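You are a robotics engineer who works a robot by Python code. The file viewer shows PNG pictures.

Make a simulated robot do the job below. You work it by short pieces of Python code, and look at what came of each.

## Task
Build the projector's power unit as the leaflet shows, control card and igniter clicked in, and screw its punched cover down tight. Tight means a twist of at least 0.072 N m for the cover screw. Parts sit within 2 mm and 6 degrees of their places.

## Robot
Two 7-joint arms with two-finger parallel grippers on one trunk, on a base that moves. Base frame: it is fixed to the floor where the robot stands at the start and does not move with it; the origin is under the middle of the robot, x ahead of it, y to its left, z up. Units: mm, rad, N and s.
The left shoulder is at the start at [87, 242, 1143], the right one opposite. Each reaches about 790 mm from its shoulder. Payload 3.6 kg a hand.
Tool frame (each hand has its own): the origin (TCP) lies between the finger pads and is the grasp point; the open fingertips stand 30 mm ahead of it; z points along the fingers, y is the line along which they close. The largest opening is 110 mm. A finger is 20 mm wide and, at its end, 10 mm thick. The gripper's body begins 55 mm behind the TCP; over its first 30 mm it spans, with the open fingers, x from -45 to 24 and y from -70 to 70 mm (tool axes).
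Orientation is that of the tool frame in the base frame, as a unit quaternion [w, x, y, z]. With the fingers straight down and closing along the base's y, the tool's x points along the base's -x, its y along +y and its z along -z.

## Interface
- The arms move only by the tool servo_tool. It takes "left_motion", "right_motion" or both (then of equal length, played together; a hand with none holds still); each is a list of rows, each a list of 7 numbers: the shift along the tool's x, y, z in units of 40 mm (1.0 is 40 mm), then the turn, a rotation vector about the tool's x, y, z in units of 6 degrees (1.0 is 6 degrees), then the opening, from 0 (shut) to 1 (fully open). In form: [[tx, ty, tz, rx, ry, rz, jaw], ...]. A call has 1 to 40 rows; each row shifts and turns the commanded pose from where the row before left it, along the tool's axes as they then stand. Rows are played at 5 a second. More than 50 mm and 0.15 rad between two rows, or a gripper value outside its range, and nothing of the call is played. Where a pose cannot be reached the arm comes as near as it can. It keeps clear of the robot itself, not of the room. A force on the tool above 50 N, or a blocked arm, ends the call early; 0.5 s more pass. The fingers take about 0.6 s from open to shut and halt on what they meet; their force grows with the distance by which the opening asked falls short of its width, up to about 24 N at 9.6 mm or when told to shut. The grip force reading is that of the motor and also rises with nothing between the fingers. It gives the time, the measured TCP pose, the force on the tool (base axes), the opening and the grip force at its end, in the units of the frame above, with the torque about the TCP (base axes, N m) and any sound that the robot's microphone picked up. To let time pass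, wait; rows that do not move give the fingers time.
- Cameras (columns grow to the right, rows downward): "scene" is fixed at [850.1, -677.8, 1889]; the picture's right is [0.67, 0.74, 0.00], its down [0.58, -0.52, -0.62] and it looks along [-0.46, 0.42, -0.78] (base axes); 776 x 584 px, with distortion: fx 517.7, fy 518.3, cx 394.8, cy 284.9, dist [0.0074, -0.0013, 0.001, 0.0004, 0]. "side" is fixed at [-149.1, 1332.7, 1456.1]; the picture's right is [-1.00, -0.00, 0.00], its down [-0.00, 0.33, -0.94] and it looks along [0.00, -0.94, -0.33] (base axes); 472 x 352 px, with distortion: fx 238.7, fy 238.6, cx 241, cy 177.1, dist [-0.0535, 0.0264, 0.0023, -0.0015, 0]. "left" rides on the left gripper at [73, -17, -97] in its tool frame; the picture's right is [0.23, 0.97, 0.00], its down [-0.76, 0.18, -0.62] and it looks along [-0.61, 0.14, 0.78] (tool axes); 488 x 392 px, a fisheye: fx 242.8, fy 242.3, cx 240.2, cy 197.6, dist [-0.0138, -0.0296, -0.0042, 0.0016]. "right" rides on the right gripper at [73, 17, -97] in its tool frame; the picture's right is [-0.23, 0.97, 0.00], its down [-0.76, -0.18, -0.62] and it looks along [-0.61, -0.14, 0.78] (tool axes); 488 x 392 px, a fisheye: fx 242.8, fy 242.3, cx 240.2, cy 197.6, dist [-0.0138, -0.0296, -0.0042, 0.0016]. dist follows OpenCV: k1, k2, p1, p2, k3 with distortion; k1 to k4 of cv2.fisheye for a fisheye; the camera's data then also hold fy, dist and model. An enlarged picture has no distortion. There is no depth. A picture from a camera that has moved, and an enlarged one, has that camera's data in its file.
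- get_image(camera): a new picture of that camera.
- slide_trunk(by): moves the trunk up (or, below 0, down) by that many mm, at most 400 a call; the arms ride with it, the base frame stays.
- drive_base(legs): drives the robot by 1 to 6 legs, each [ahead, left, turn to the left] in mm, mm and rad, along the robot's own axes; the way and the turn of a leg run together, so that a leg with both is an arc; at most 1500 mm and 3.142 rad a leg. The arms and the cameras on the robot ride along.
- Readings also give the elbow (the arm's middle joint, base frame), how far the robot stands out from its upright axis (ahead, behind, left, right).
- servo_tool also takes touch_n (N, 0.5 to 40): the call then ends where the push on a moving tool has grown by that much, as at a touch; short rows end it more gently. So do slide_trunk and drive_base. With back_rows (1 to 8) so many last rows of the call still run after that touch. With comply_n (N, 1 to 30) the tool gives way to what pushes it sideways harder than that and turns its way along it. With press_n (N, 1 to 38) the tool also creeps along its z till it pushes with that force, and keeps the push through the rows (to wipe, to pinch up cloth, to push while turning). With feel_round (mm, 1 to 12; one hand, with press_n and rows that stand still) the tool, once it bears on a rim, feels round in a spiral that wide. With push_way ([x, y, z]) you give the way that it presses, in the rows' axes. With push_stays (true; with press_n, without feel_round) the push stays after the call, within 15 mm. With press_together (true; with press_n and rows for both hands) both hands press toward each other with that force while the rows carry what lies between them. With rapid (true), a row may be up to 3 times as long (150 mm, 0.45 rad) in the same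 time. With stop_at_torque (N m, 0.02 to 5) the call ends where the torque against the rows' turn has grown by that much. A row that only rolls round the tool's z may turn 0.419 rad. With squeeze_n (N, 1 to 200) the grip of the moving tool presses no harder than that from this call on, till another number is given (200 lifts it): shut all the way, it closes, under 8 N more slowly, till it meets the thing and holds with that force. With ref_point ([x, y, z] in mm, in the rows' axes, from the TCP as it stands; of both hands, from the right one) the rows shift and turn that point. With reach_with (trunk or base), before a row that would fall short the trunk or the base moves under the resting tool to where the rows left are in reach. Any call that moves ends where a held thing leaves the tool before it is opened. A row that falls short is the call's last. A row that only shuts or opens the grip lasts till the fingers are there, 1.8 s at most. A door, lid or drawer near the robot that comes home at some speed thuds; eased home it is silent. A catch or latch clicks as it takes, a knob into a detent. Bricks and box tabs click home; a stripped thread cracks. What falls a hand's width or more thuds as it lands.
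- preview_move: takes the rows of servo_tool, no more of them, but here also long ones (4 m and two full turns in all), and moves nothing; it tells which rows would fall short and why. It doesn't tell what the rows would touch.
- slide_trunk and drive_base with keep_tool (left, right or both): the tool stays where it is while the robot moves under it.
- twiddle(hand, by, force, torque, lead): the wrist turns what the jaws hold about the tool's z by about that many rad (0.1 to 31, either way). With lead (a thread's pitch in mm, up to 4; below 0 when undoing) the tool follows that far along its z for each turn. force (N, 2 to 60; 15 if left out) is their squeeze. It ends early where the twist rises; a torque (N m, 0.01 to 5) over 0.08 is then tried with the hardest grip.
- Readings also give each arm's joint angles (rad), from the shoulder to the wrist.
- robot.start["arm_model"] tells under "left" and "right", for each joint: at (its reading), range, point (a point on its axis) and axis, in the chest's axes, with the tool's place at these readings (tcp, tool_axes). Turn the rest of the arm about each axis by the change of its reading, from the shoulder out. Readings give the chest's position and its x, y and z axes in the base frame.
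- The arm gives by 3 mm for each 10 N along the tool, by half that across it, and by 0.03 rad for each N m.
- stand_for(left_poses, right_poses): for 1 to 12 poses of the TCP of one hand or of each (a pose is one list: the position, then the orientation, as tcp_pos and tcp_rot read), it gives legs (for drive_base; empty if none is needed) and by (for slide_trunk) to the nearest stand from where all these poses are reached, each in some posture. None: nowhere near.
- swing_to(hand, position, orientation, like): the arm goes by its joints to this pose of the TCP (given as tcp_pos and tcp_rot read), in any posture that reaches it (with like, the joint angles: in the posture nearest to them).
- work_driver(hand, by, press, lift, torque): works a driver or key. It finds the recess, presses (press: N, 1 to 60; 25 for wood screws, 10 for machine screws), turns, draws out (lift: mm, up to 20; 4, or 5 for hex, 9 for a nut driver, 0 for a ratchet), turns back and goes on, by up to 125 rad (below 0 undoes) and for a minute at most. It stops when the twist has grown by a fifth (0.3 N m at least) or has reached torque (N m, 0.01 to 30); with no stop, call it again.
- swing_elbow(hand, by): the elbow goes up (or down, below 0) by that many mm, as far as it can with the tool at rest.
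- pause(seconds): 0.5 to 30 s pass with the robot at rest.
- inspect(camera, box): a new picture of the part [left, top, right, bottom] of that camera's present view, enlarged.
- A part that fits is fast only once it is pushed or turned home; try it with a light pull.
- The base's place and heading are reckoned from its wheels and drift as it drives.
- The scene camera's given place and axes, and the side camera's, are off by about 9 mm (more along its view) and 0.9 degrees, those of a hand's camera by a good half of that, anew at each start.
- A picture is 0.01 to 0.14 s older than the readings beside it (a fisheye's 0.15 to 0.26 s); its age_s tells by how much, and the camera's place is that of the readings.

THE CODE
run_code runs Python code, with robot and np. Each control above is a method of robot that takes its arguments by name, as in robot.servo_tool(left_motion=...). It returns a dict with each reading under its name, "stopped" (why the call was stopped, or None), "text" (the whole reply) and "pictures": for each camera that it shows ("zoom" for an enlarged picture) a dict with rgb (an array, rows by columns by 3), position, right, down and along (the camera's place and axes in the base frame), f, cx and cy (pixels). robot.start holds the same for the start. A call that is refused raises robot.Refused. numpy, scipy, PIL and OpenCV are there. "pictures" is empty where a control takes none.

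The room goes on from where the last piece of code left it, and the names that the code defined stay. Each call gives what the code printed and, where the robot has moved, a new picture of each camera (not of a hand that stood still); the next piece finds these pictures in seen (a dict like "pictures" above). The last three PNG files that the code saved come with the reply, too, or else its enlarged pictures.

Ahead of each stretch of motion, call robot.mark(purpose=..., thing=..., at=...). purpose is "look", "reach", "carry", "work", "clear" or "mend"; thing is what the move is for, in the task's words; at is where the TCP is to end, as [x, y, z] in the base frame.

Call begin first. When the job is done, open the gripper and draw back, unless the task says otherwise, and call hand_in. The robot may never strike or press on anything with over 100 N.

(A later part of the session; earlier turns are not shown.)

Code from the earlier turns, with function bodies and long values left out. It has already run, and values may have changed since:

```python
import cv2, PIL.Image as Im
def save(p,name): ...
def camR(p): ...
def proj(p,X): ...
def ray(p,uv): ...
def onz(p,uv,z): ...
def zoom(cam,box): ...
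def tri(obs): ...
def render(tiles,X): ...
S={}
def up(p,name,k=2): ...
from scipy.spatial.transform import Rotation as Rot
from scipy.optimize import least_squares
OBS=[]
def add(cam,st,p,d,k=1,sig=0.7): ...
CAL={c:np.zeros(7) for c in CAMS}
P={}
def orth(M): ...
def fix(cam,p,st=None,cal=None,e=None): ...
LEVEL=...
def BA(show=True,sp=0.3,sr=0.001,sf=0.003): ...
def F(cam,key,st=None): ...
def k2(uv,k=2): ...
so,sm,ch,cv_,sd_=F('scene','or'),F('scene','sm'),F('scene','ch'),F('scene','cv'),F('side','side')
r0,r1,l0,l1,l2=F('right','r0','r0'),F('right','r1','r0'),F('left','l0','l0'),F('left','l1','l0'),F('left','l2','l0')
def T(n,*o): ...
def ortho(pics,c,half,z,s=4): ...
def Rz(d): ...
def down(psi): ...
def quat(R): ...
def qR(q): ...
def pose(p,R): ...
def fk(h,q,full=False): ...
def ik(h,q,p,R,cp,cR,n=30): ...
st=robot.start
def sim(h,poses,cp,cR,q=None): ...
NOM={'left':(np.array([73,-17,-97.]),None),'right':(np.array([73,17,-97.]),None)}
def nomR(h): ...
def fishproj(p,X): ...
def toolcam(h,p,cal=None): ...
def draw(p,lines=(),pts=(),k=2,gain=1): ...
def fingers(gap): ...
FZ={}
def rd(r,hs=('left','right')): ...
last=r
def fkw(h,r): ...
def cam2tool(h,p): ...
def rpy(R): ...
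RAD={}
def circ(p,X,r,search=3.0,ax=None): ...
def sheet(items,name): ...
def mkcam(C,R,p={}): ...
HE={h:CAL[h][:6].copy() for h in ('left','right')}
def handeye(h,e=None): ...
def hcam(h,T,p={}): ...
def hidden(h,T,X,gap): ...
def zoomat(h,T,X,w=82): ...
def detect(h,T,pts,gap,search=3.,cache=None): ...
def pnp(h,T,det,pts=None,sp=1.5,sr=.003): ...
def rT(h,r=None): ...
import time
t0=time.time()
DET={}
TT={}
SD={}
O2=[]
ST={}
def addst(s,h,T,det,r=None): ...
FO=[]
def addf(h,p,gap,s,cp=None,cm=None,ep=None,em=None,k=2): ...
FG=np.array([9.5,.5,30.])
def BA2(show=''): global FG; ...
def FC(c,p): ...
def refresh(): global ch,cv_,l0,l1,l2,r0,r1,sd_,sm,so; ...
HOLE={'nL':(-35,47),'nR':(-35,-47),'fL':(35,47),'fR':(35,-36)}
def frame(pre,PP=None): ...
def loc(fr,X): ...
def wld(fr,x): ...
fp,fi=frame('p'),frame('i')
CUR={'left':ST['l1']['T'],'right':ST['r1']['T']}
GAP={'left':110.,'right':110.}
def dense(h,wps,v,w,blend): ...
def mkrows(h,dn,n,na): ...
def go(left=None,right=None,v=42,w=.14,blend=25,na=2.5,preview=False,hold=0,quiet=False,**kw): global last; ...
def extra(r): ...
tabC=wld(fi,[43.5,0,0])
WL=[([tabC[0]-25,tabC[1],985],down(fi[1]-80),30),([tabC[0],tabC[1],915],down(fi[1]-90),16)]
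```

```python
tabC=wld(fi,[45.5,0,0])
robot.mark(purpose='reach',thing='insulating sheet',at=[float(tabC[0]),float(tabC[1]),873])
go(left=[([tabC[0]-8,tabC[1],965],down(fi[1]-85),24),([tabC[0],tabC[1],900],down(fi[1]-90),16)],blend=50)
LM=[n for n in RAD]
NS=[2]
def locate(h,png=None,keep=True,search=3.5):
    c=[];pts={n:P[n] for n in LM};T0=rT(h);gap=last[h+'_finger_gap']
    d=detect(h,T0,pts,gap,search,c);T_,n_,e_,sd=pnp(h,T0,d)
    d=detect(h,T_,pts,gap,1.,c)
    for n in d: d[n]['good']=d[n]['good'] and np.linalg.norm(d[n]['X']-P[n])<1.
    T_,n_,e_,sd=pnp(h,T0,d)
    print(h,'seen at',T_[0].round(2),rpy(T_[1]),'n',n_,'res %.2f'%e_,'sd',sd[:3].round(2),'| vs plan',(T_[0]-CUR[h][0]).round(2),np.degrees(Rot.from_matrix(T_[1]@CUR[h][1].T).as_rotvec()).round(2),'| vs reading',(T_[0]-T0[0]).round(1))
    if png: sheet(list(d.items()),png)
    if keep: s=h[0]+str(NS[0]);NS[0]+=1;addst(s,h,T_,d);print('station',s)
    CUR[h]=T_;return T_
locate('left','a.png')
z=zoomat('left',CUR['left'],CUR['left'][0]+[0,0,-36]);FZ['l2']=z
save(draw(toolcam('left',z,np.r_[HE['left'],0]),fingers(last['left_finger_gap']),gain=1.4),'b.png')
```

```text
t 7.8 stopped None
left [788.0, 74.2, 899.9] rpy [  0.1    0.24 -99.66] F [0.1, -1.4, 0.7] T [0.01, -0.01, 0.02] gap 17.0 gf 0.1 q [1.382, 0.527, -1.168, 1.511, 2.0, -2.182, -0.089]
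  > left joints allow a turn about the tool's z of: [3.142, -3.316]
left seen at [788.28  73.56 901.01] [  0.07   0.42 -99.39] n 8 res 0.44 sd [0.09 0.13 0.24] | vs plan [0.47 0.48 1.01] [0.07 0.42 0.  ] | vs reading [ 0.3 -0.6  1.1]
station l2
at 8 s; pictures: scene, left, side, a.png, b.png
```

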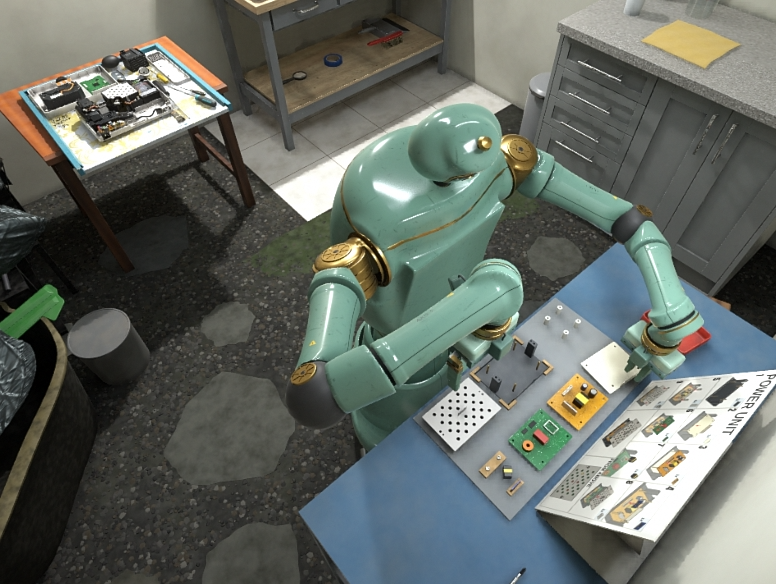

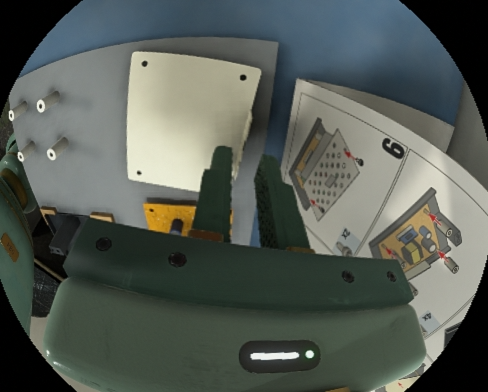

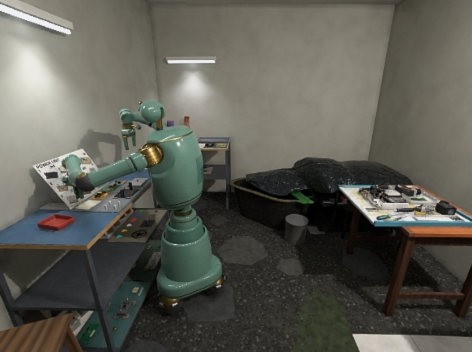

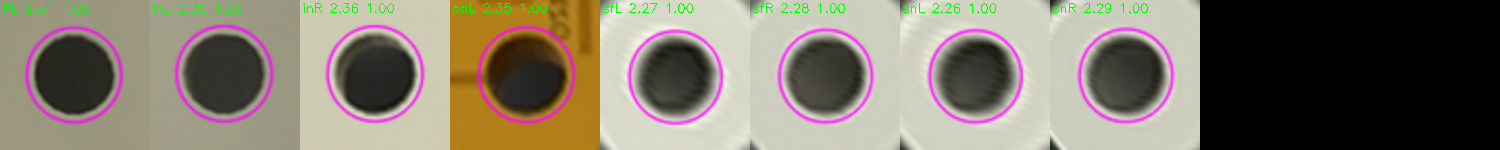

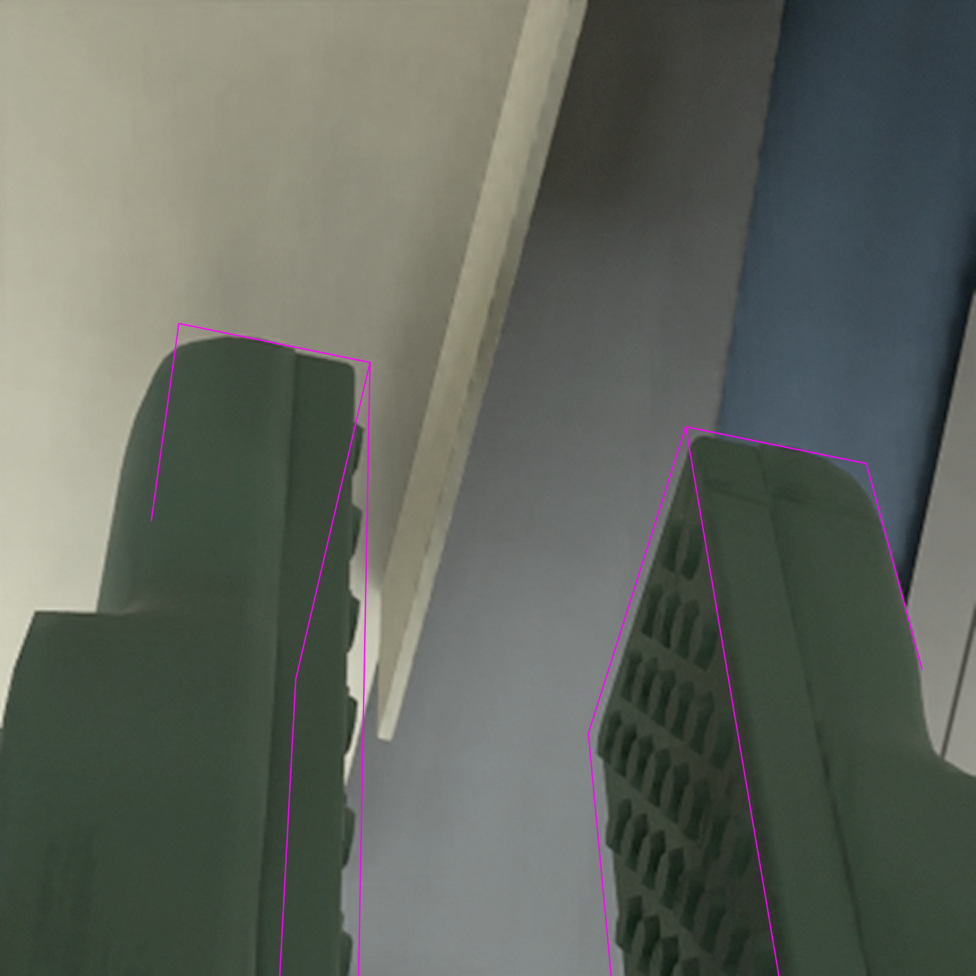

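```python
addf('left',FZ['l2'],17,-1,(354,366));addf('left',FZ['l2'],17,1,(693,434))
O2.append(('l2',{k:FZ['l2'][k] for k in('f','cx','cy')},'itR',k2((385.5,740)),1.))
BA2();CUR['left']=ST['l2']['T'];CUR['right']=ST['r1']['T']
fp,fi=frame('p'),frame('i');print(fp,fi,loc(fi,P['itR']),loc(fi,P['itL']),CUR['left'][0],rpy(CUR['left'][1]))
z=hcam('left',CUR['left'],FZ['l2']);e=loc(fi,onz(z,[k2((379,739)),k2((392,741)),k2((573,0)),k2((588,0))],P['itR'][2]));print(e)
```

```text
rms 0.2 [('side', 'cfL', array([-1. ,  0.2])), ('side', 'cnR', array([ 0.9, -0.2])), ('scene', 'pfR', array([-0.8, -0.2]))] fingers [ 0.5  0.9  0.7 -0.9 -3.7  3.  -0.2  0.2 -0.7  0.6 -0.  -0.3 -0.6  0.8  0.1  0.8  0.8 -0.2  1.2  2.9  0.6 -5.7  2.7 -5.1  1.   0.1  0.4  0.4] [ 9.641  0.658 30.008]
[-3.62  0.05 -4.23] [ 2.7 -7.6 -9.3] sd [0.2  0.23 0.35] [1.2 1.4 0.9]
[ 2.74 -2.21 -9.4 ] [ 5.  -2.7  9.2] sd [0.24 0.27 0.35] [1.5 1.5 1. ]
scene [-1.49 -8.64 13.45] [-11.2  -2.3  -2.3]
side [-9.5  -2.07 -3.65] [2.9 3.8 0. ]
l0 [-3.25  1.71 -1.19] [-2.8  3.9  4.9]
r0 [-2.19 -0.01  0.24] [ 0.8 -0.5  3.2]
l1 [ 0.43  0.18 -0.16] [-0.5 -0.9 -1.9]
r1 [-0.28  0.4   0.42] [ 2.1 -1.  -1.6]
l2 [ 0.3  -0.58  0.59] [-0.2  2.1  3.1]
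(array([592.173, -96.858, 861.989]), np.float64(-0.9401436397666013), np.float64(0.9992449833479439)) (array([742.935,  80.922, 834.325]), np.float64(-9.454371137800583), np.float64(0.999421214866171)) [ 45.503 -24.909  18.149] [45.993 24.945 16.899] [788.3    73.624 900.489] [  0.09   0.35 -99.48]
[[ 45.09  -24.923  18.149]
 [ 45.952 -24.891  18.149]
 [ 45.174  24.889  18.149]
 [ 45.97   25.07   18.149]]
at 8 s; pictures: none, as the robot has not moved
```

```python
def grip(h,gap,quiet=False,**kw):
    global last
    r=robot.servo_tool(**{h+'_motion':[[0,0,0,0,0,0,gap/110]]},**kw);last=r;GAP[h]=gap
    if not quiet: rd(r,(h,));extra(r)
    return r
g=wld(fi,[45.5,0,38.6])
go(left=[(g,down(fi[1]-90),12)],v=12,quiet=True)
grip('left',0)
LM=[n for n in LM if n[0]!='i']
def held(h,names,Xs,png=None,search=2.5):
    d=detect(h,CUR[h],dict(zip(names,Xs)),last[h+'_finger_gap'],search)
    if png and d: sheet(list(d.items()),png)
    for n in d: print(n,d[n]['good'],d[n]['X'].round(2),(d[n]['X']-dict(zip(names,Xs))[n]).round(2),'r %.2f'%d[n]['r'])
    return d
locate('left','a.png')
IN=['i'+k for k in HOLE];d=held('left',IN,[P[n] for n in IN],'b.png')
```

```text
t 10.4 stopped None
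left [788.5, 73.2, 873.5] rpy [ -0.1   -0.24 -99.49] F [0.3, -1.7, 0.2] T [0.07, 0.0, 0.01] gap 0.0 gf 23.7 q [1.319, 0.518, -1.155, 1.497, 1.901, -2.121, -0.143]
  > left_mean force: [-0.14, -0.07, 0.06]
  > right_mean force: [0.05, 0.12, -0.13]
  > left joints allow a turn about the tool's z of: [3.142, -3.316]
left seen at [788.85  72.97 872.7 ] [ -0.06  -0.27 -99.46] n 2 res 0.19 sd [0.55 0.46 0.63] | vs plan [ 1.03 -0.48 -0.22] [-0.06 -0.27 -0.  ] | vs reading [ 0.3 -0.2 -0.8]
station l3
inL True [717.34 132.67 834.33] [ 1.18 -0.33  0.  ] r 2.37
inR True [701.67  39.89 834.32] [ 0.95 -0.43  0.  ] r 2.37
ifL True [786.3  121.22 834.33] [ 1.15 -0.3   0.  ] r 2.33
at 10 s; pictures: scene, left, side, a.png, b.png
```

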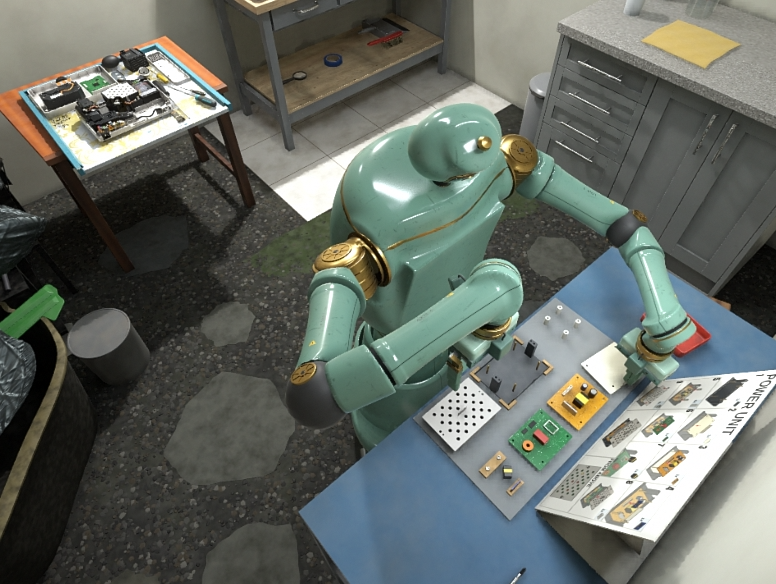

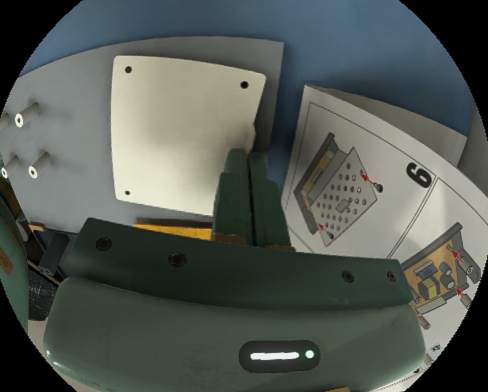

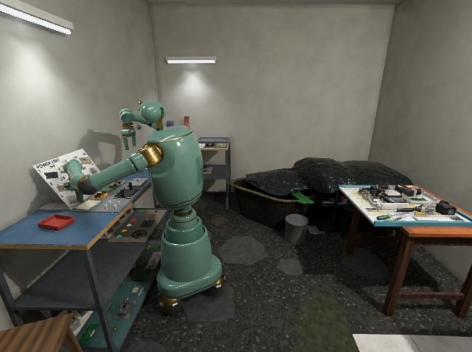

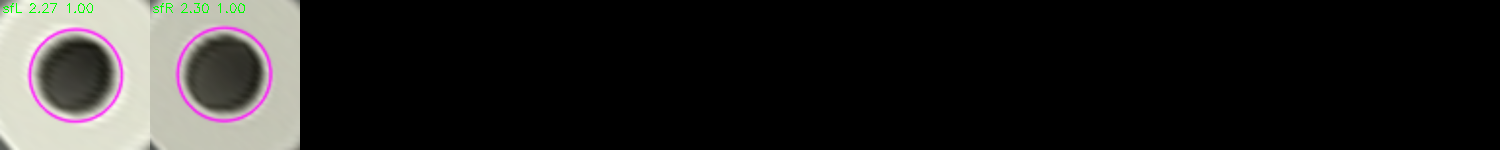

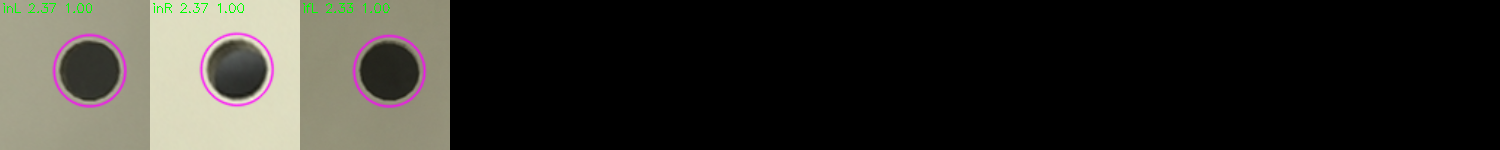

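```python
def mul(A,B): return A[0]+A[1]@B[0],A[1]@B[1]
def inv(A): return -A[1].T@A[0],A[1].T
CMD={'right':(CUR['right'][0],down(rpy(CUR['right'][1])[2])),'left':mul((np.r_[tabC[:2],900],down(-99.39)),mul(inv(ST['l2']['T']),(g,down(fi[1]-90))))}
def go(left=None,right=None,v=42,w=.14,blend=25,na=2.5,preview=False,hold=0,quiet=False,far=False,**kw):
    global last
    W={h:x for h,x in(('left',left),('right',right)) if x};keep=dict(CUR)
    if far:
        for h in W: CUR[h]=CMD[h]
    dn={h:dense(h,x,v,w,blend) for h,x in W.items()}
    L=max(d[2][-1] for d in dn.values());n=max(1,int(np.ceil(L+na if L>na else 2*np.sqrt(L*na))))
    out={h:mkrows(h,dn[h],n,na) for h in W};args={h+'_motion':o[0]+[[0,0,0,0,0,0,o[0][-1][6]]]*hold for h,o in out.items()}
    rel={h:mul(inv(CUR[h]),out[h][1]) for h in W};CUR.update(keep)
    if preview: print(n,robot.preview_move(**args)['text']);return
    r=robot.servo_tool(**args,**kw);last=r
    for h,o in out.items():
        GAP[h]=o[2];d=rT(h)[0]-o[1][0];CUR[h]=o[1];CMD[h]=mul(CMD[h],rel[h])
        if r['stopped'] or np.linalg.norm(d)>5: print('OFF',h,d);CUR[h]=CMD[h]=rT(h)
    if not quiet or r['stopped']: rd(r,tuple(W));extra(r)
    return r
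fh=frame('i',{**{n:d[n]['X'] for n in d},'ifR':P['ifR']+[.97,-.4,0]})
INH=mul(inv(CUR['left']),(fh[0],Rz(fh[1])));print(INH,CMD['left'][0],rpy(CMD['left'][1]))
def tfor(c,yaw): return mul((np.array(c,float),Rz(yaw)),inv(INH))
tg=tfor(wld(fp,[0,0,7]),fp[1]);print(tg[0],rpy(tg[1]))
robot.mark(purpose='carry',thing='insulating sheet',at=[float(tg[0][0]),float(tg[0][1]),868])
c=CMD['left'][0]
go(left=[([c[0],c[1],945],None),([tg[0][0],tg[0][1],950],tg[1]),(tg[0],tg[1])],far=True,v=32,blend=22,na=3.5)
locate('left','a.png')
Tp=mul(CUR['left'],INH);HL=np.array([[*HOLE[k],0] for k in HOLE],float)
d=held('left',IN,Tp[0]+HL@Tp[1].T,'b.png');print(loc(fp,Tp[0]))
zs=FC('scene',zoom('scene',[450,315,578,411]));save(zs,'c.png')
```

```text
(array([  0.127, -45.675,  38.161]), array([[-0.001,  1.   , -0.   ],
       [ 1.   ,  0.001,  0.005],
       [ 0.005, -0.   , -1.   ]])) [787.494  72.861 872.434] [ -0.09  -0.35 -99.37]
[637.657 -97.672 907.369] [ -0.02  -0.27 -90.88]
t 13.5 stopped None
left [636.7, -97.2, 906.6] rpy [  0.16  -0.33 -91.13] F [0.5, 0.4, 0.2] T [-0.02, 0.01, 0.04] gap 0.0 gf 24.5 q [1.52, 0.243, -1.468, 1.892, 2.066, -2.084, 0.735]
  > left joints allow a turn about the tool's z of: [4.189, -3.316]
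left seen at [638.25 -98.12 909.88] [  0.3   -0.4  -91.12] n 7 res 0.31 sd [0.13 0.09 0.26] | vs plan [ 0.59 -0.44  2.51] [ 0.32 -0.13 -0.24] | vs reading [ 1.5 -0.9  3.3]
station l4
inL True [559.29 -49.11 871.59] [0.46 0.07 0.  ] r 2.30
inR True [ 557.33 -142.79  871.06] [0.44 0.37 0.  ] r 2.36
ifL True [628.95 -50.62 871.74] [0.13 0.   0.  ] r 2.36
[ 0.681 -0.025  9.411]
at 14 s; pictures: scene, left, side, a.png, b.png, c.png
```

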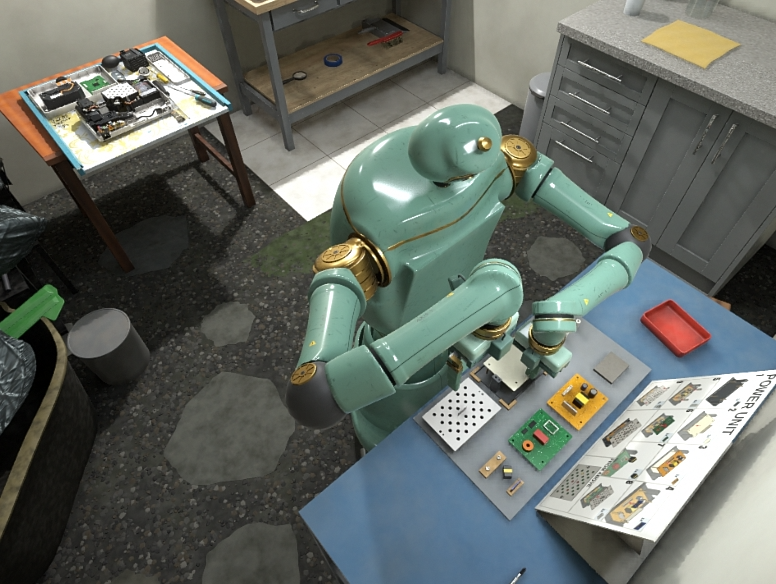

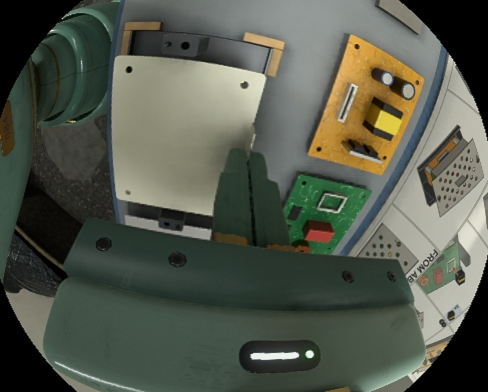

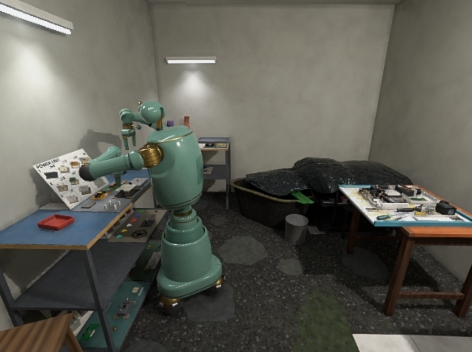

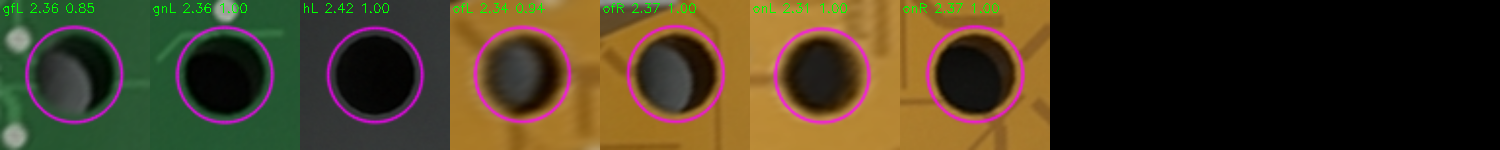

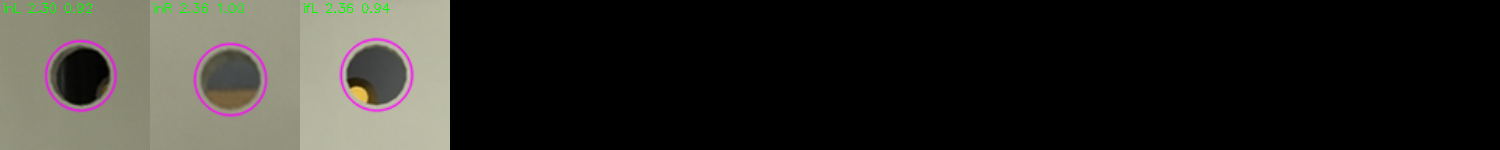

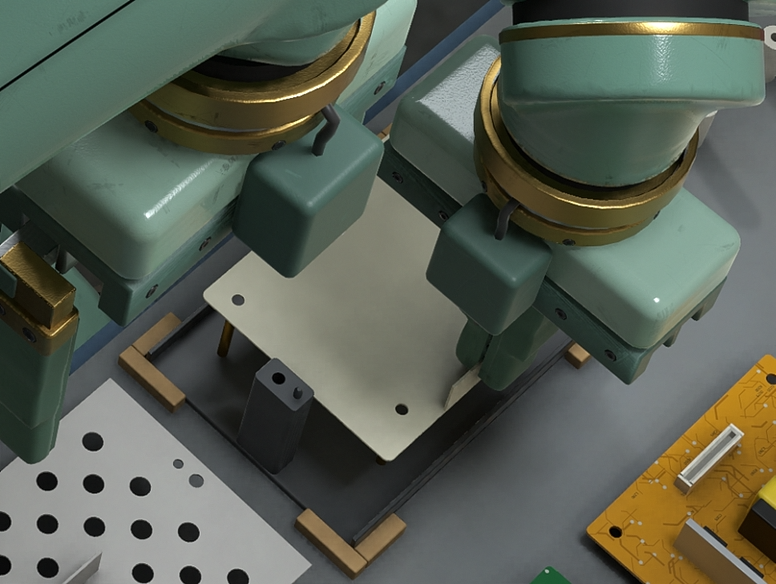

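```python
def scenezoom(X,w=128):
    u=proj(FC('scene',st['pictures']['scene']),X);return FC('scene',zoom('scene',[u[0]-w/2,u[1]-w*3/8,u[0]+w/2,u[1]+w*3/8]))
def sidezoom(X,w=78):
    u=proj(FC('side',st['pictures']['side']),X)+[2,0];return FC('side',zoom('side',[u[0]-w/2,u[1]-w*3/8,u[0]+w/2,u[1]+w*3/8]))
def objpose(T0,model,hands=('left','right'),png=None,search=2.5,sp=2.,sr=.02):
    caches={h:[] for h in hands};zs=scenezoom(T0[0]);T_=T0
    def mk(x): return T0[0]+x[:3],Rot.from_rotvec(x[3:]).as_matrix()@T0[1]
    for srch in (search,1.):
        items=[];ob=[];pts={n:T_[0]+T_[1]@np.array(x,float) for n,x in model.items()}
        for h in hands:
            for n,d in detect(h,CUR[h],pts,last[h+'_finger_gap'],srch,caches[h]).items():
                items.append((h[0]+n,d))
                if d['good']: ob.append((hcam(h,CUR[h],d['p']),n,d['uv']))
        for n,X in pts.items():
            d=circ(zs,X,RAD[n],srch);d['good']=d['ok']>.85 and abs(d['r']/RAD[n]-1)<.1 and d['g']>1.5;items.append(('s'+n,d))
            if d['good']: ob.append((zs,n,d['uv']))
        def res(x):
            t,R=mk(x);return np.concatenate([(proj(p,t+R@np.array(model[n],float))-uv)/(0.3+0.06*p['f']/np.linalg.norm(t-p['position'])) for p,n,uv in ob]+[x[:3]/sp,x[3:]/sr])
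        o=least_squares(res,np.zeros(6),loss='soft_l1',f_scale=2,x_scale=[1,1,1,.01,.01,.01]);T_=mk(o.x)
    sd=np.sqrt(np.diag(np.linalg.inv(o.jac.T@o.jac)))
    if png: sheet(items,png)
    print('object in chassis frame',loc(fp,T_[0]).round(2),np.degrees(Rot.from_matrix(Rz(-fp[1])@T_[1]).as_rotvec()).round(2),'n',len(ob),'res %.2f'%np.sqrt((o.fun[:-6]**2).mean()),'sd',sd[:3].round(2),np.degrees(sd[3:]).round(2))
    return T_
locate('right',keep=False)
BA2();CUR['left']=ST['l4']['T'];fp=frame('p');locate('right',keep=False)
def bm(pre): return {pre+k:[*HOLE[k],0] for k in HOLE}
To=objpose(mul(CUR['left'],INH),bm('i'),png='a.png')
print(last['chest position'],last['chest axes'],fkw('left',last)[0],cam2tool('left',robot.get_image(camera='left')['pictures']['left'])[0],last['right_tcp_pos'])
```

```text
right seen at [ 606.48 -278.5  1123.46] [-0.01  0.06  0.38] n 14 res 0.31 sd [0.36 0.42 0.24] | vs plan [ 0.16 -0.2  -0.16] [-0.02  0.    0.01] | vs reading [0.1 0.  0.1]
rms 0.2 [('side', 'cfL', array([-1. ,  0.2])), ('side', 'cnR', array([ 0.9, -0.2])), ('scene', 'pfR', array([-0.8, -0.2]))] fingers [ 0.6  1.   0.7 -0.8 -3.7  3.  -0.6  0.2 -1.   0.6  0.4 -0.1 -0.5  0.8  0.1  0.8  0.7 -0.3  1.1  3.   0.5 -5.6  2.8 -5.1  0.8  0.1  0.3  0.5] [ 9.639  0.666 30.008]
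[-3.71  0.21 -4.29] [ 1.7 -8.3 -9.5] sd [0.19 0.21 0.35] [1.1 1.3 0.9]
[ 2.73 -2.14 -9.44] [ 4.5 -2.8  9.2] sd [0.24 0.26 0.35] [1.5 1.5 1. ]
scene [-1.3  -9.27 13.47] [-10.9  -1.8  -2.2]
side [-10.4   -0.75  -3.48] [2.9 4.1 0. ]
l0 [-3.79  2.04 -1.28] [-2.9  3.5  4.7]
r0 [-2.83  0.04  0.08] [ 0.8 -0.3  3.2]
l1 [ 0.14  0.43 -0.46] [-0.7 -1.3 -2.1]
r1 [-0.66  0.36  0.08] [ 2.3 -0.8 -1.6]
l2 [-0.07 -0.23  0.03] [-0.6  2.7  2.9]
l3 [ 0.09  0.13 -1.13] [ 0.3 -0.8  0. ]
l4 [ 1.03 -0.72  2.59] [ 1.7 -1.2 -0.1]
right seen at [ 606.24 -278.51 1123.16] [-0.01  0.1   0.38] n 14 res 0.25 sd [0.35 0.42 0.24] | vs plan [-0.24 -0.02 -0.3 ] [ 0.    0.04 -0.  ] | vs reading [-0.2 -0.  -0.2]
object in chassis frame [ 0.88 -0.09  8.72] [ 0.35 -0.14 -0.24] n 7 res 1.36 sd [0.06 0.06 0.17] [0.17 0.3  0.05]
[302.5, -100.6, 1145.5] [[0.9822, 0.007, -0.1877], [-0.0071, 1.0, 0.0001], [0.1877, 0.0012, 0.9822]] [637.209 -96.66  908.231] [638.85  -97.339 910.335] [606.4, -278.5, 1123.4]
at 14 s; pictures: a.png
```

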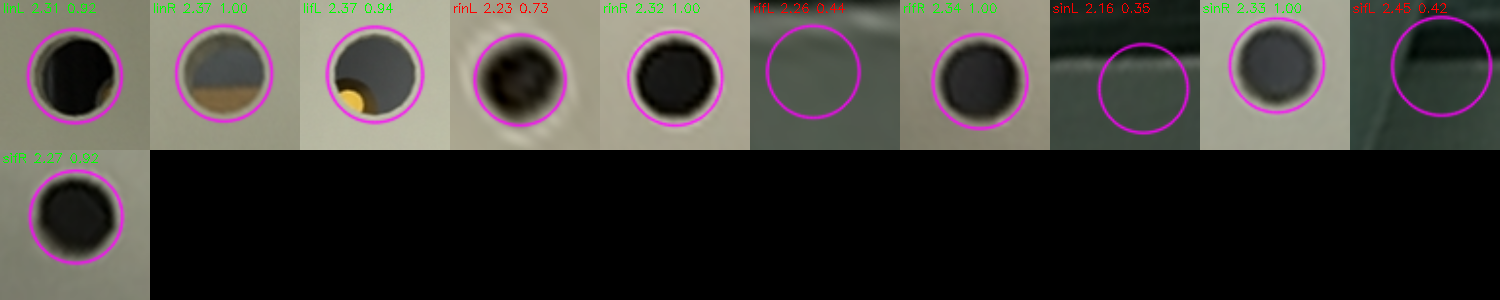

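```python
for k in range(3):
    zs=scenezoom(To[0]+[k*7,-k*9,0]);print(zs['f'],zs['cx'],zs['cy'],zs['rgb'].shape)
    for n,X in [(n,P[n]) for n in ('hR','cbL','qfL','onR')]+[(n,To[0]+To[1]@np.array(bm('i')[n])) for n in('inR','ifR')]:
        d=circ(zs,X,RAD[n],1.5);print('  ',n,(d['X']-X).round(2),round(d['ok'],2))
```

```text
3142.5 -340.6 -175.1 (584, 776, 3)
   hR [ 0.02 -0.09  0.  ] 1.0
   cbL [ 0.08 -0.08  0.  ] 1.0
   qfL [ 0.13 -0.17  0.  ] 0.67
   onR [ 0.01 -0.17  0.  ] 0.98
   inR [ 0.12 -0.56  0.  ] 1.0
   ifR [ 0.08 -0.48  0.  ] 0.92
3142.5 -340.6 -199.0 (584, 776, 3)
   hR [ 0.04 -0.1   0.  ] 1.0
   cbL [ 0.08 -0.08  0.  ] 1.0
   qfL [ 0.09 -0.11  0.  ] 1.0
   onR [ 0.   -0.17  0.  ] 0.92
   inR [ 0.14 -0.57  0.  ] 1.0
   ifR [ 0.07 -0.52  0.  ] 0.77
3142.5 -340.6 -229.3 (584, 776, 3)
   hR [ 0.   -0.09  0.  ] 1.0
   cbL [ 0.07 -0.06  0.  ] 1.0
   qfL [ 0.07 -0.1   0.  ] 1.0
   onR [ 0.01 -0.17  0.  ] 0.96
   inR [ 0.13 -0.55  0.  ] 1.0
   ifR [ 0.04 -0.49  0.  ] 1.0
at 14 s; pictures: 117_zoom.png, 118_zoom.png, 119_zoom.png
```

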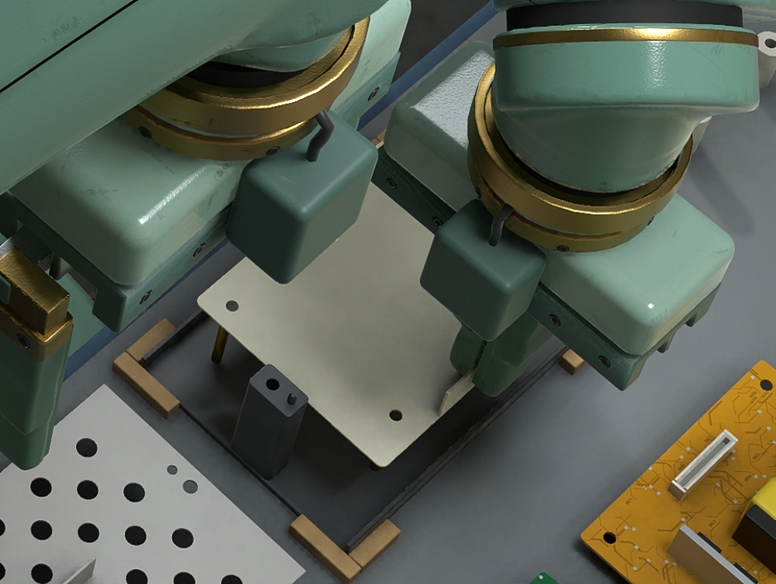

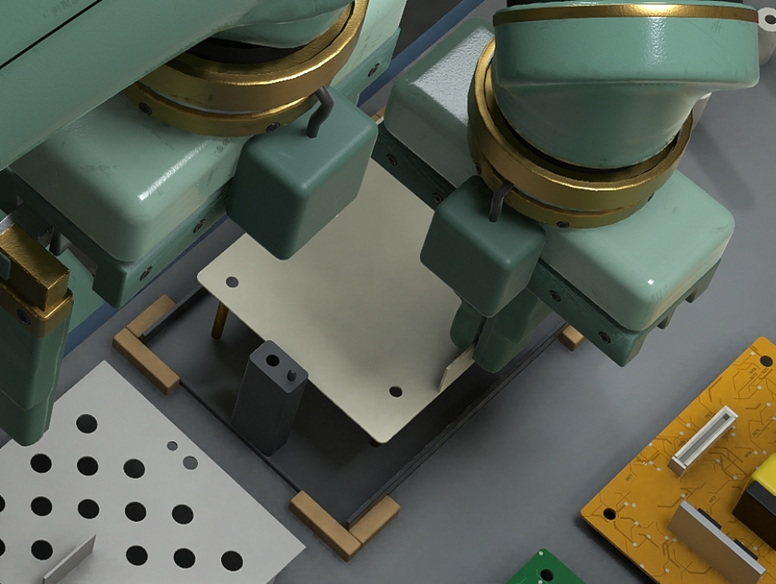

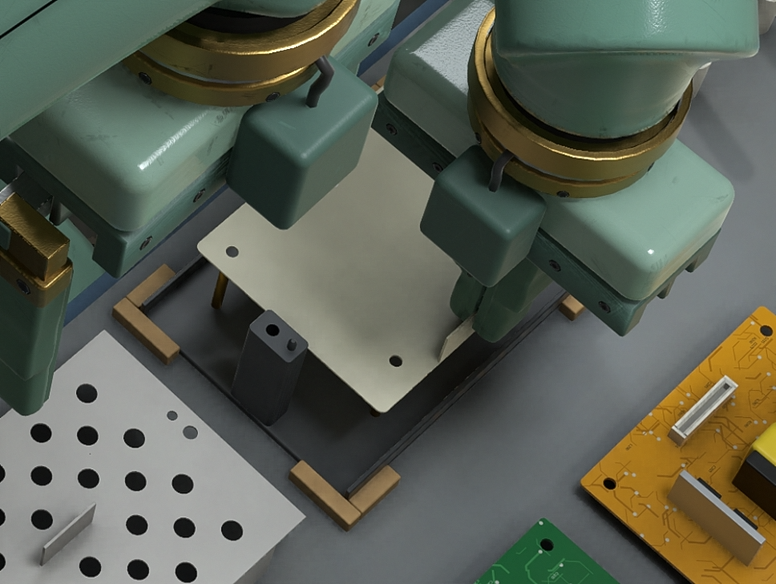

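```python
def wait(s=.5):
    global last
    last=robot.pause(seconds=s);return last
wait();rd(last);extra(last)
for s in ('l2','l4'): ST[s]['sp']=3.;ST[s]['sr']=np.array([.007]*3)
locate('left');locate('right',keep=False)
To=objpose(mul(CUR['left'],INH),bm('i'),png='a.png')
```

```text
t 14.0 stopped None
left [636.8, -97.2, 906.9] rpy [  0.16  -0.49 -91.3 ] F [-0.3, 0.7, -0.3] T [-0.02, 0.0, -0.02] gap 0.0 gf 23.4 q [1.52, 0.243, -1.466, 1.892, 2.066, -2.084, 0.735]
right [606.3, -278.5, 1123.4] rpy [-0.12  0.11  0.46] F [0.5, 0.2, -0.8] T [0.0, -0.02, 0.02] gap 110.0 gf 0.1 q [2.19, 0.824, -1.44, 2.152, -1.854, 2.211, -2.527]
  > left_mean force: [-0.37, -0.23, -0.14]
  > right_mean force: [-0.11, 0.02, -0.31]
left seen at [637.39 -97.57 907.38] [  0.22  -0.4  -91.19] n 6 res 0.26 sd [0.13 0.09 0.26] | vs plan [-0.34  0.35 -1.8 ] [-0.04 -0.01 -0.05] | vs reading [ 0.6 -0.4  0.5]
station l5
right seen at [ 606.26 -278.62 1123.03] [-0.01  0.1   0.36] n 15 res 0.29 sd [0.33 0.31 0.24] | vs plan [ 0.02 -0.11 -0.13] [-0.    0.   -0.02] | vs reading [-0.  -0.1 -0.4]
object in chassis frame [0.53 0.33 7.13] [ 0.17 -0.5  -0.27] n 7 res 0.34 sd [0.05 0.05 0.18] [0.15 0.32 0.05]
at 14 s; pictures: scene, side, a.png
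```

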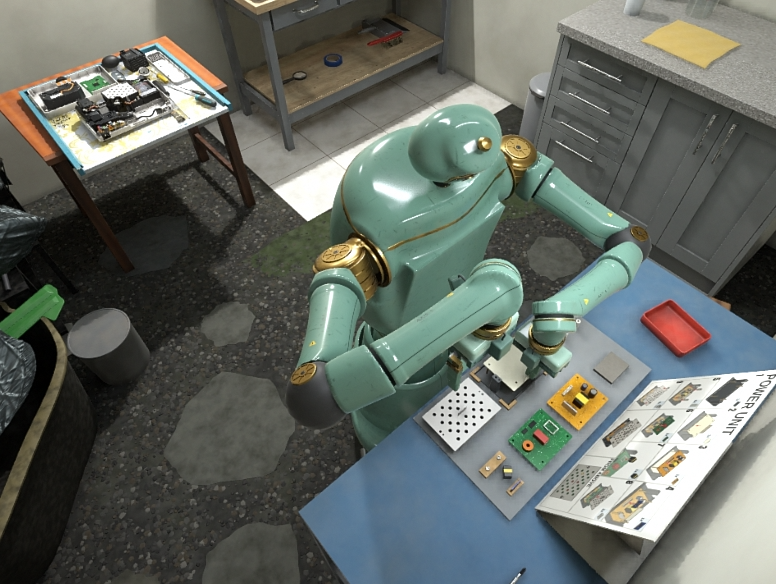

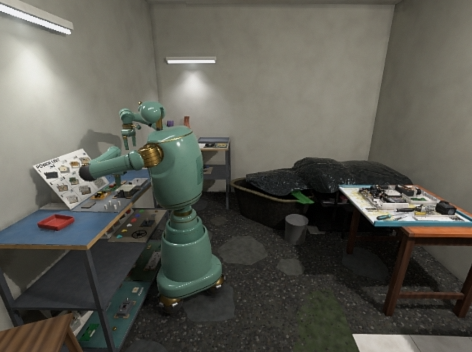

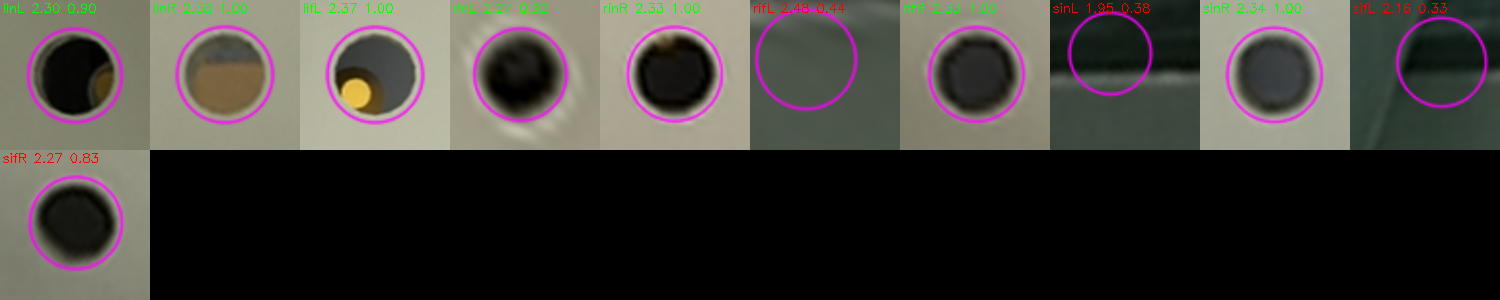

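```python
To=(To[0],Rot.from_rotvec(np.radians([0,.2,0])).as_matrix()@To[1])
INH=mul(inv(CUR['left']),To)
a=tfor(wld(fp,[0,0,3]),fp[1]);b=tfor(wld(fp,[0,0,-32.3]),fp[1])
go(left=[a,b],v=4,blend=2,na=2,touch_n=4)
wait();extra(last);locate('left');To=objpose(mul(CUR['left'],INH),bm('i'),png='a.png')
```

```text
OFF left [-0.966  1.063 32.485]
t 15.5 stopped stopped in row 5 (left hand): the force on the tool changed by as much as was asked; the commanded pose now lies on the row's line, as far along as the tool got
left [636.1, -96.5, 900.2] rpy [ -0.24  -0.24 -90.65] F [2.0, -0.7, 0.4] T [-0.04, -0.02, -0.04] gap 0.0 gf 23.5 q [1.499, 0.25, -1.47, 1.894, 2.039, -2.068, 0.728]
  > left joints allow a turn about the tool's z of: [4.014, -3.316]
  > stopped in row 5 (left hand): the force on the tool changed by as much as was asked; the commanded pose now lies on the row's line, as far along as the tool got
  > left_mean force: [0.98, -0.79, -0.28]
  > right_mean force: [-0.33, 0.13, 0.15]
left seen at [636.64 -96.86 899.17] [ -0.15  -0.16 -90.69] n 7 res 0.70 sd [0.12 0.08 0.25] | vs plan [ 0.54 -0.36 -1.03] [ 0.1   0.08 -0.04] | vs reading [ 0.8 -0.4 -1.3]
station l6
object in chassis frame [-0.46  0.51 -0.73] [-0.38 -0.67  0.05] n 7 res 1.25 sd [0.06 0.06 0.14] [0.16 0.24 0.06]
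at 16 s; pictures: scene, left, side, a.png
```

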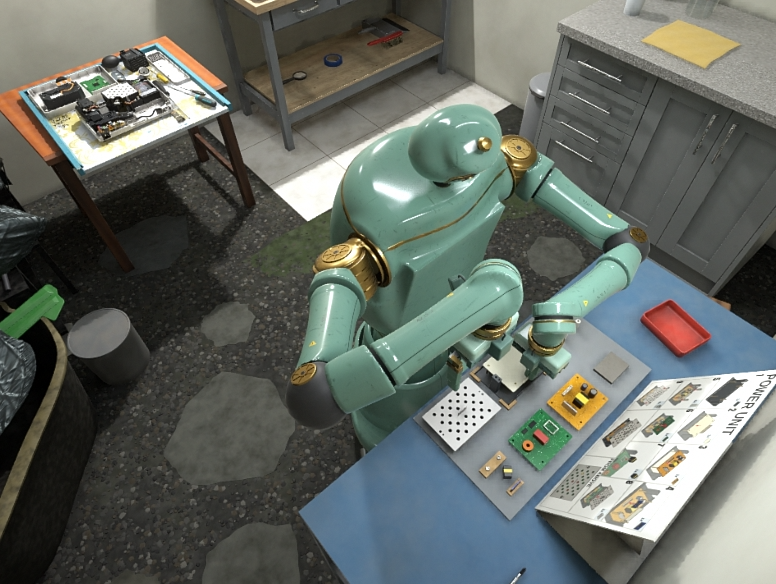

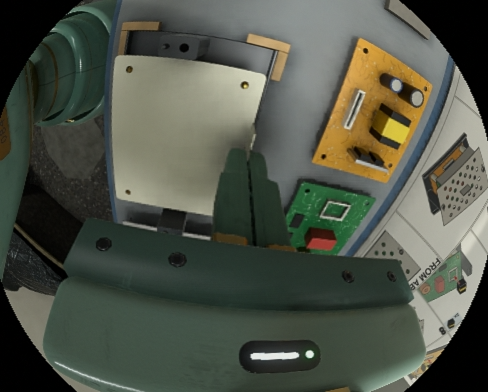

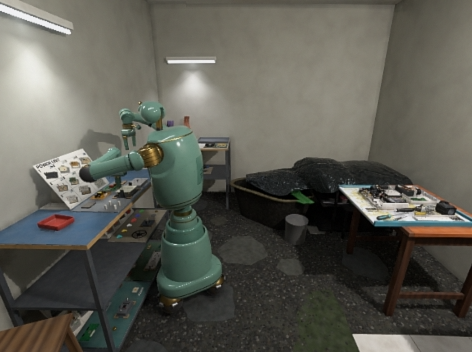

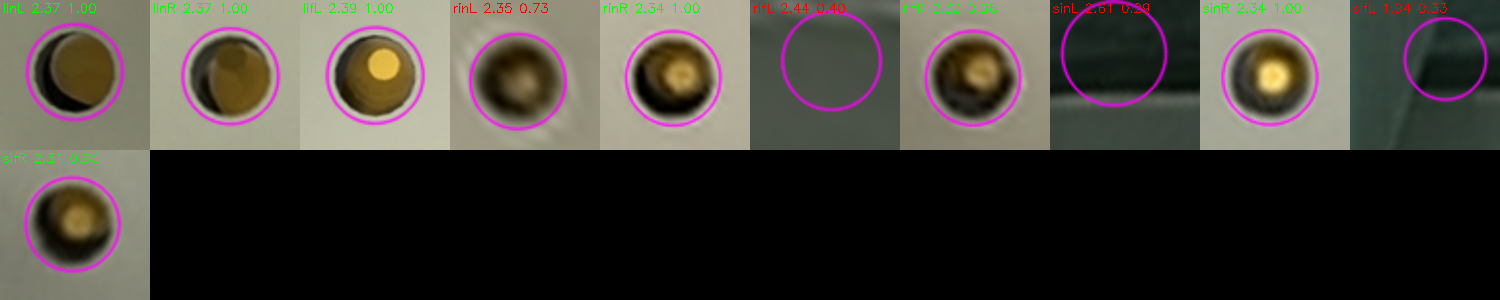

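```python
c,R=CUR['left']
go(left=[(c+[.35,-.4,-2],R),(c+[.35,-.4,-31.5],R)],v=4,blend=1,na=2,touch_n=8)
wait();extra(last);locate('left');print(loc(fp,mul(CUR['left'],INH)[0]))
up(zoomat('right',CUR['right'],wld(fp,[0,0,-30]),100),'a.png')
```

```text
t 18.4 stopped None
left [636.4, -97.2, 868.7] rpy [ -0.24  -0.24 -90.65] F [1.3, 0.0, 0.7] T [0.0, -0.06, -0.03] gap 0.0 gf 23.6 q [1.424, 0.25, -1.491, 1.869, 1.939, -2.037, 0.684]
  > left joints allow a turn about the tool's z of: [4.014, -2.443]
  > left_mean force: [0.93, 0.11, 0.17]
  > right_mean force: [-0.04, 0.05, -0.06]
left seen at [636.59 -97.02 867.71] [ -0.18  -0.13 -90.77] n 7 res 0.68 sd [0.07 0.05 0.2 ] | vs plan [-0.4   0.24  0.04] [-0.03  0.03 -0.08] | vs reading [ 0.2  0.2 -1. ]
station l7
[ -0.455   0.257 -32.333]
at 19 s; pictures: scene, left, side, a.png
```

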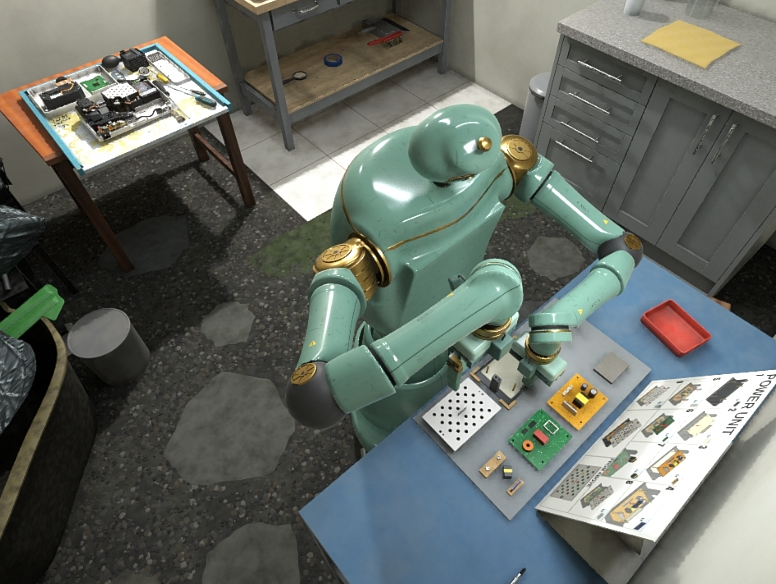

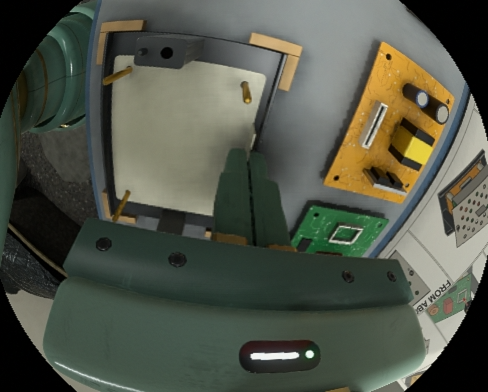

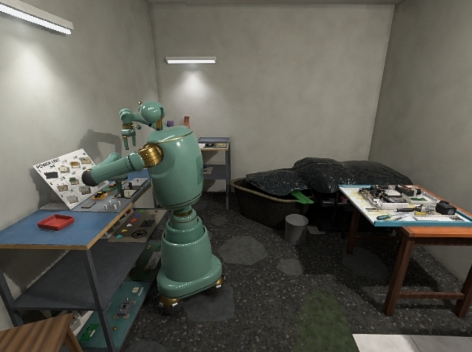

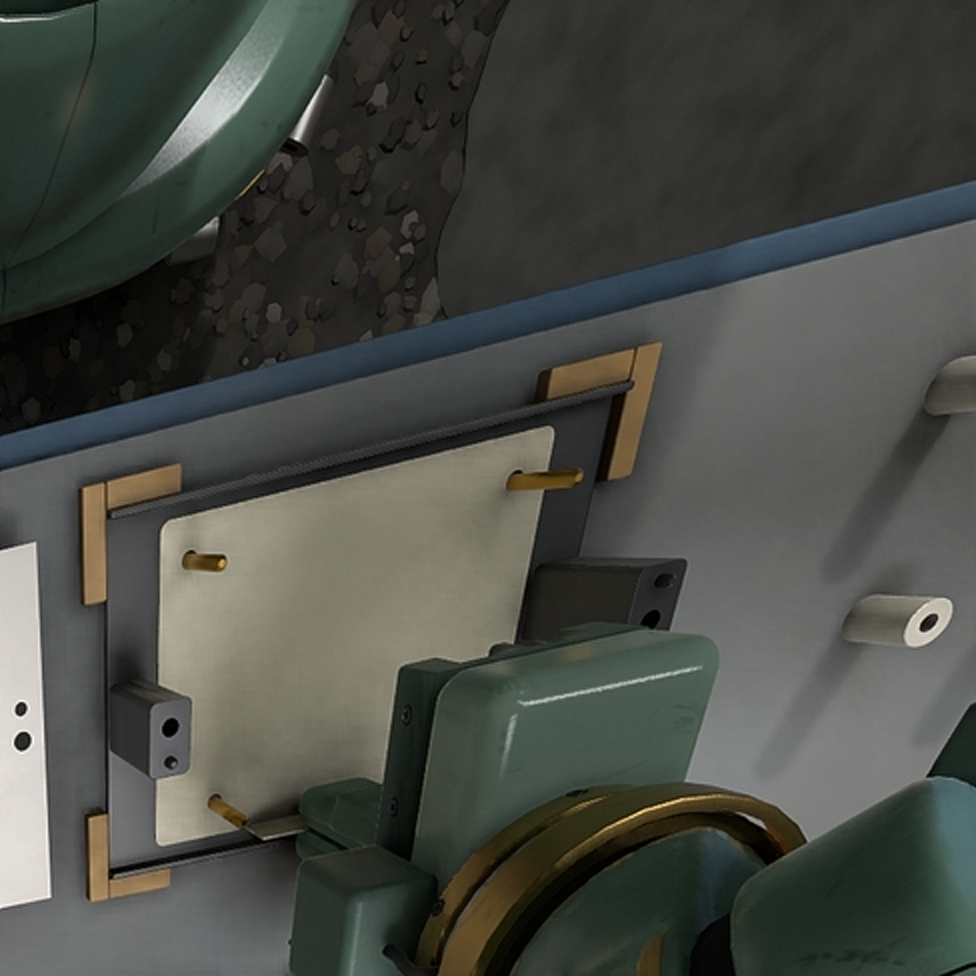

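```python
fo=frame('o');locate('right',keep=False)
S['lo']=zoomat('left',CUR['left'],wld(fo,[-5,0,10]),120);up(S['lo'],'a.png')
S['ro']=zoomat('right',CUR['right'],wld(fo,[0,0,10]),56);up(S['ro'],'b.png')
S['so']=scenezoom(wld(fo,[0,0,10]),72);up(S['so'],'c.png',1.5)
```

```text
right seen at [ 606.52 -278.57 1123.  ] [-0.02  0.13  0.36] n 13 res 0.30 sd [0.39 0.27 0.25] | vs plan [ 0.25  0.05 -0.03] [-0.01  0.04 -0.01] | vs reading [ 0.1 -0.1 -0.3]
at 19 s; pictures: a.png, b.png, c.png
```

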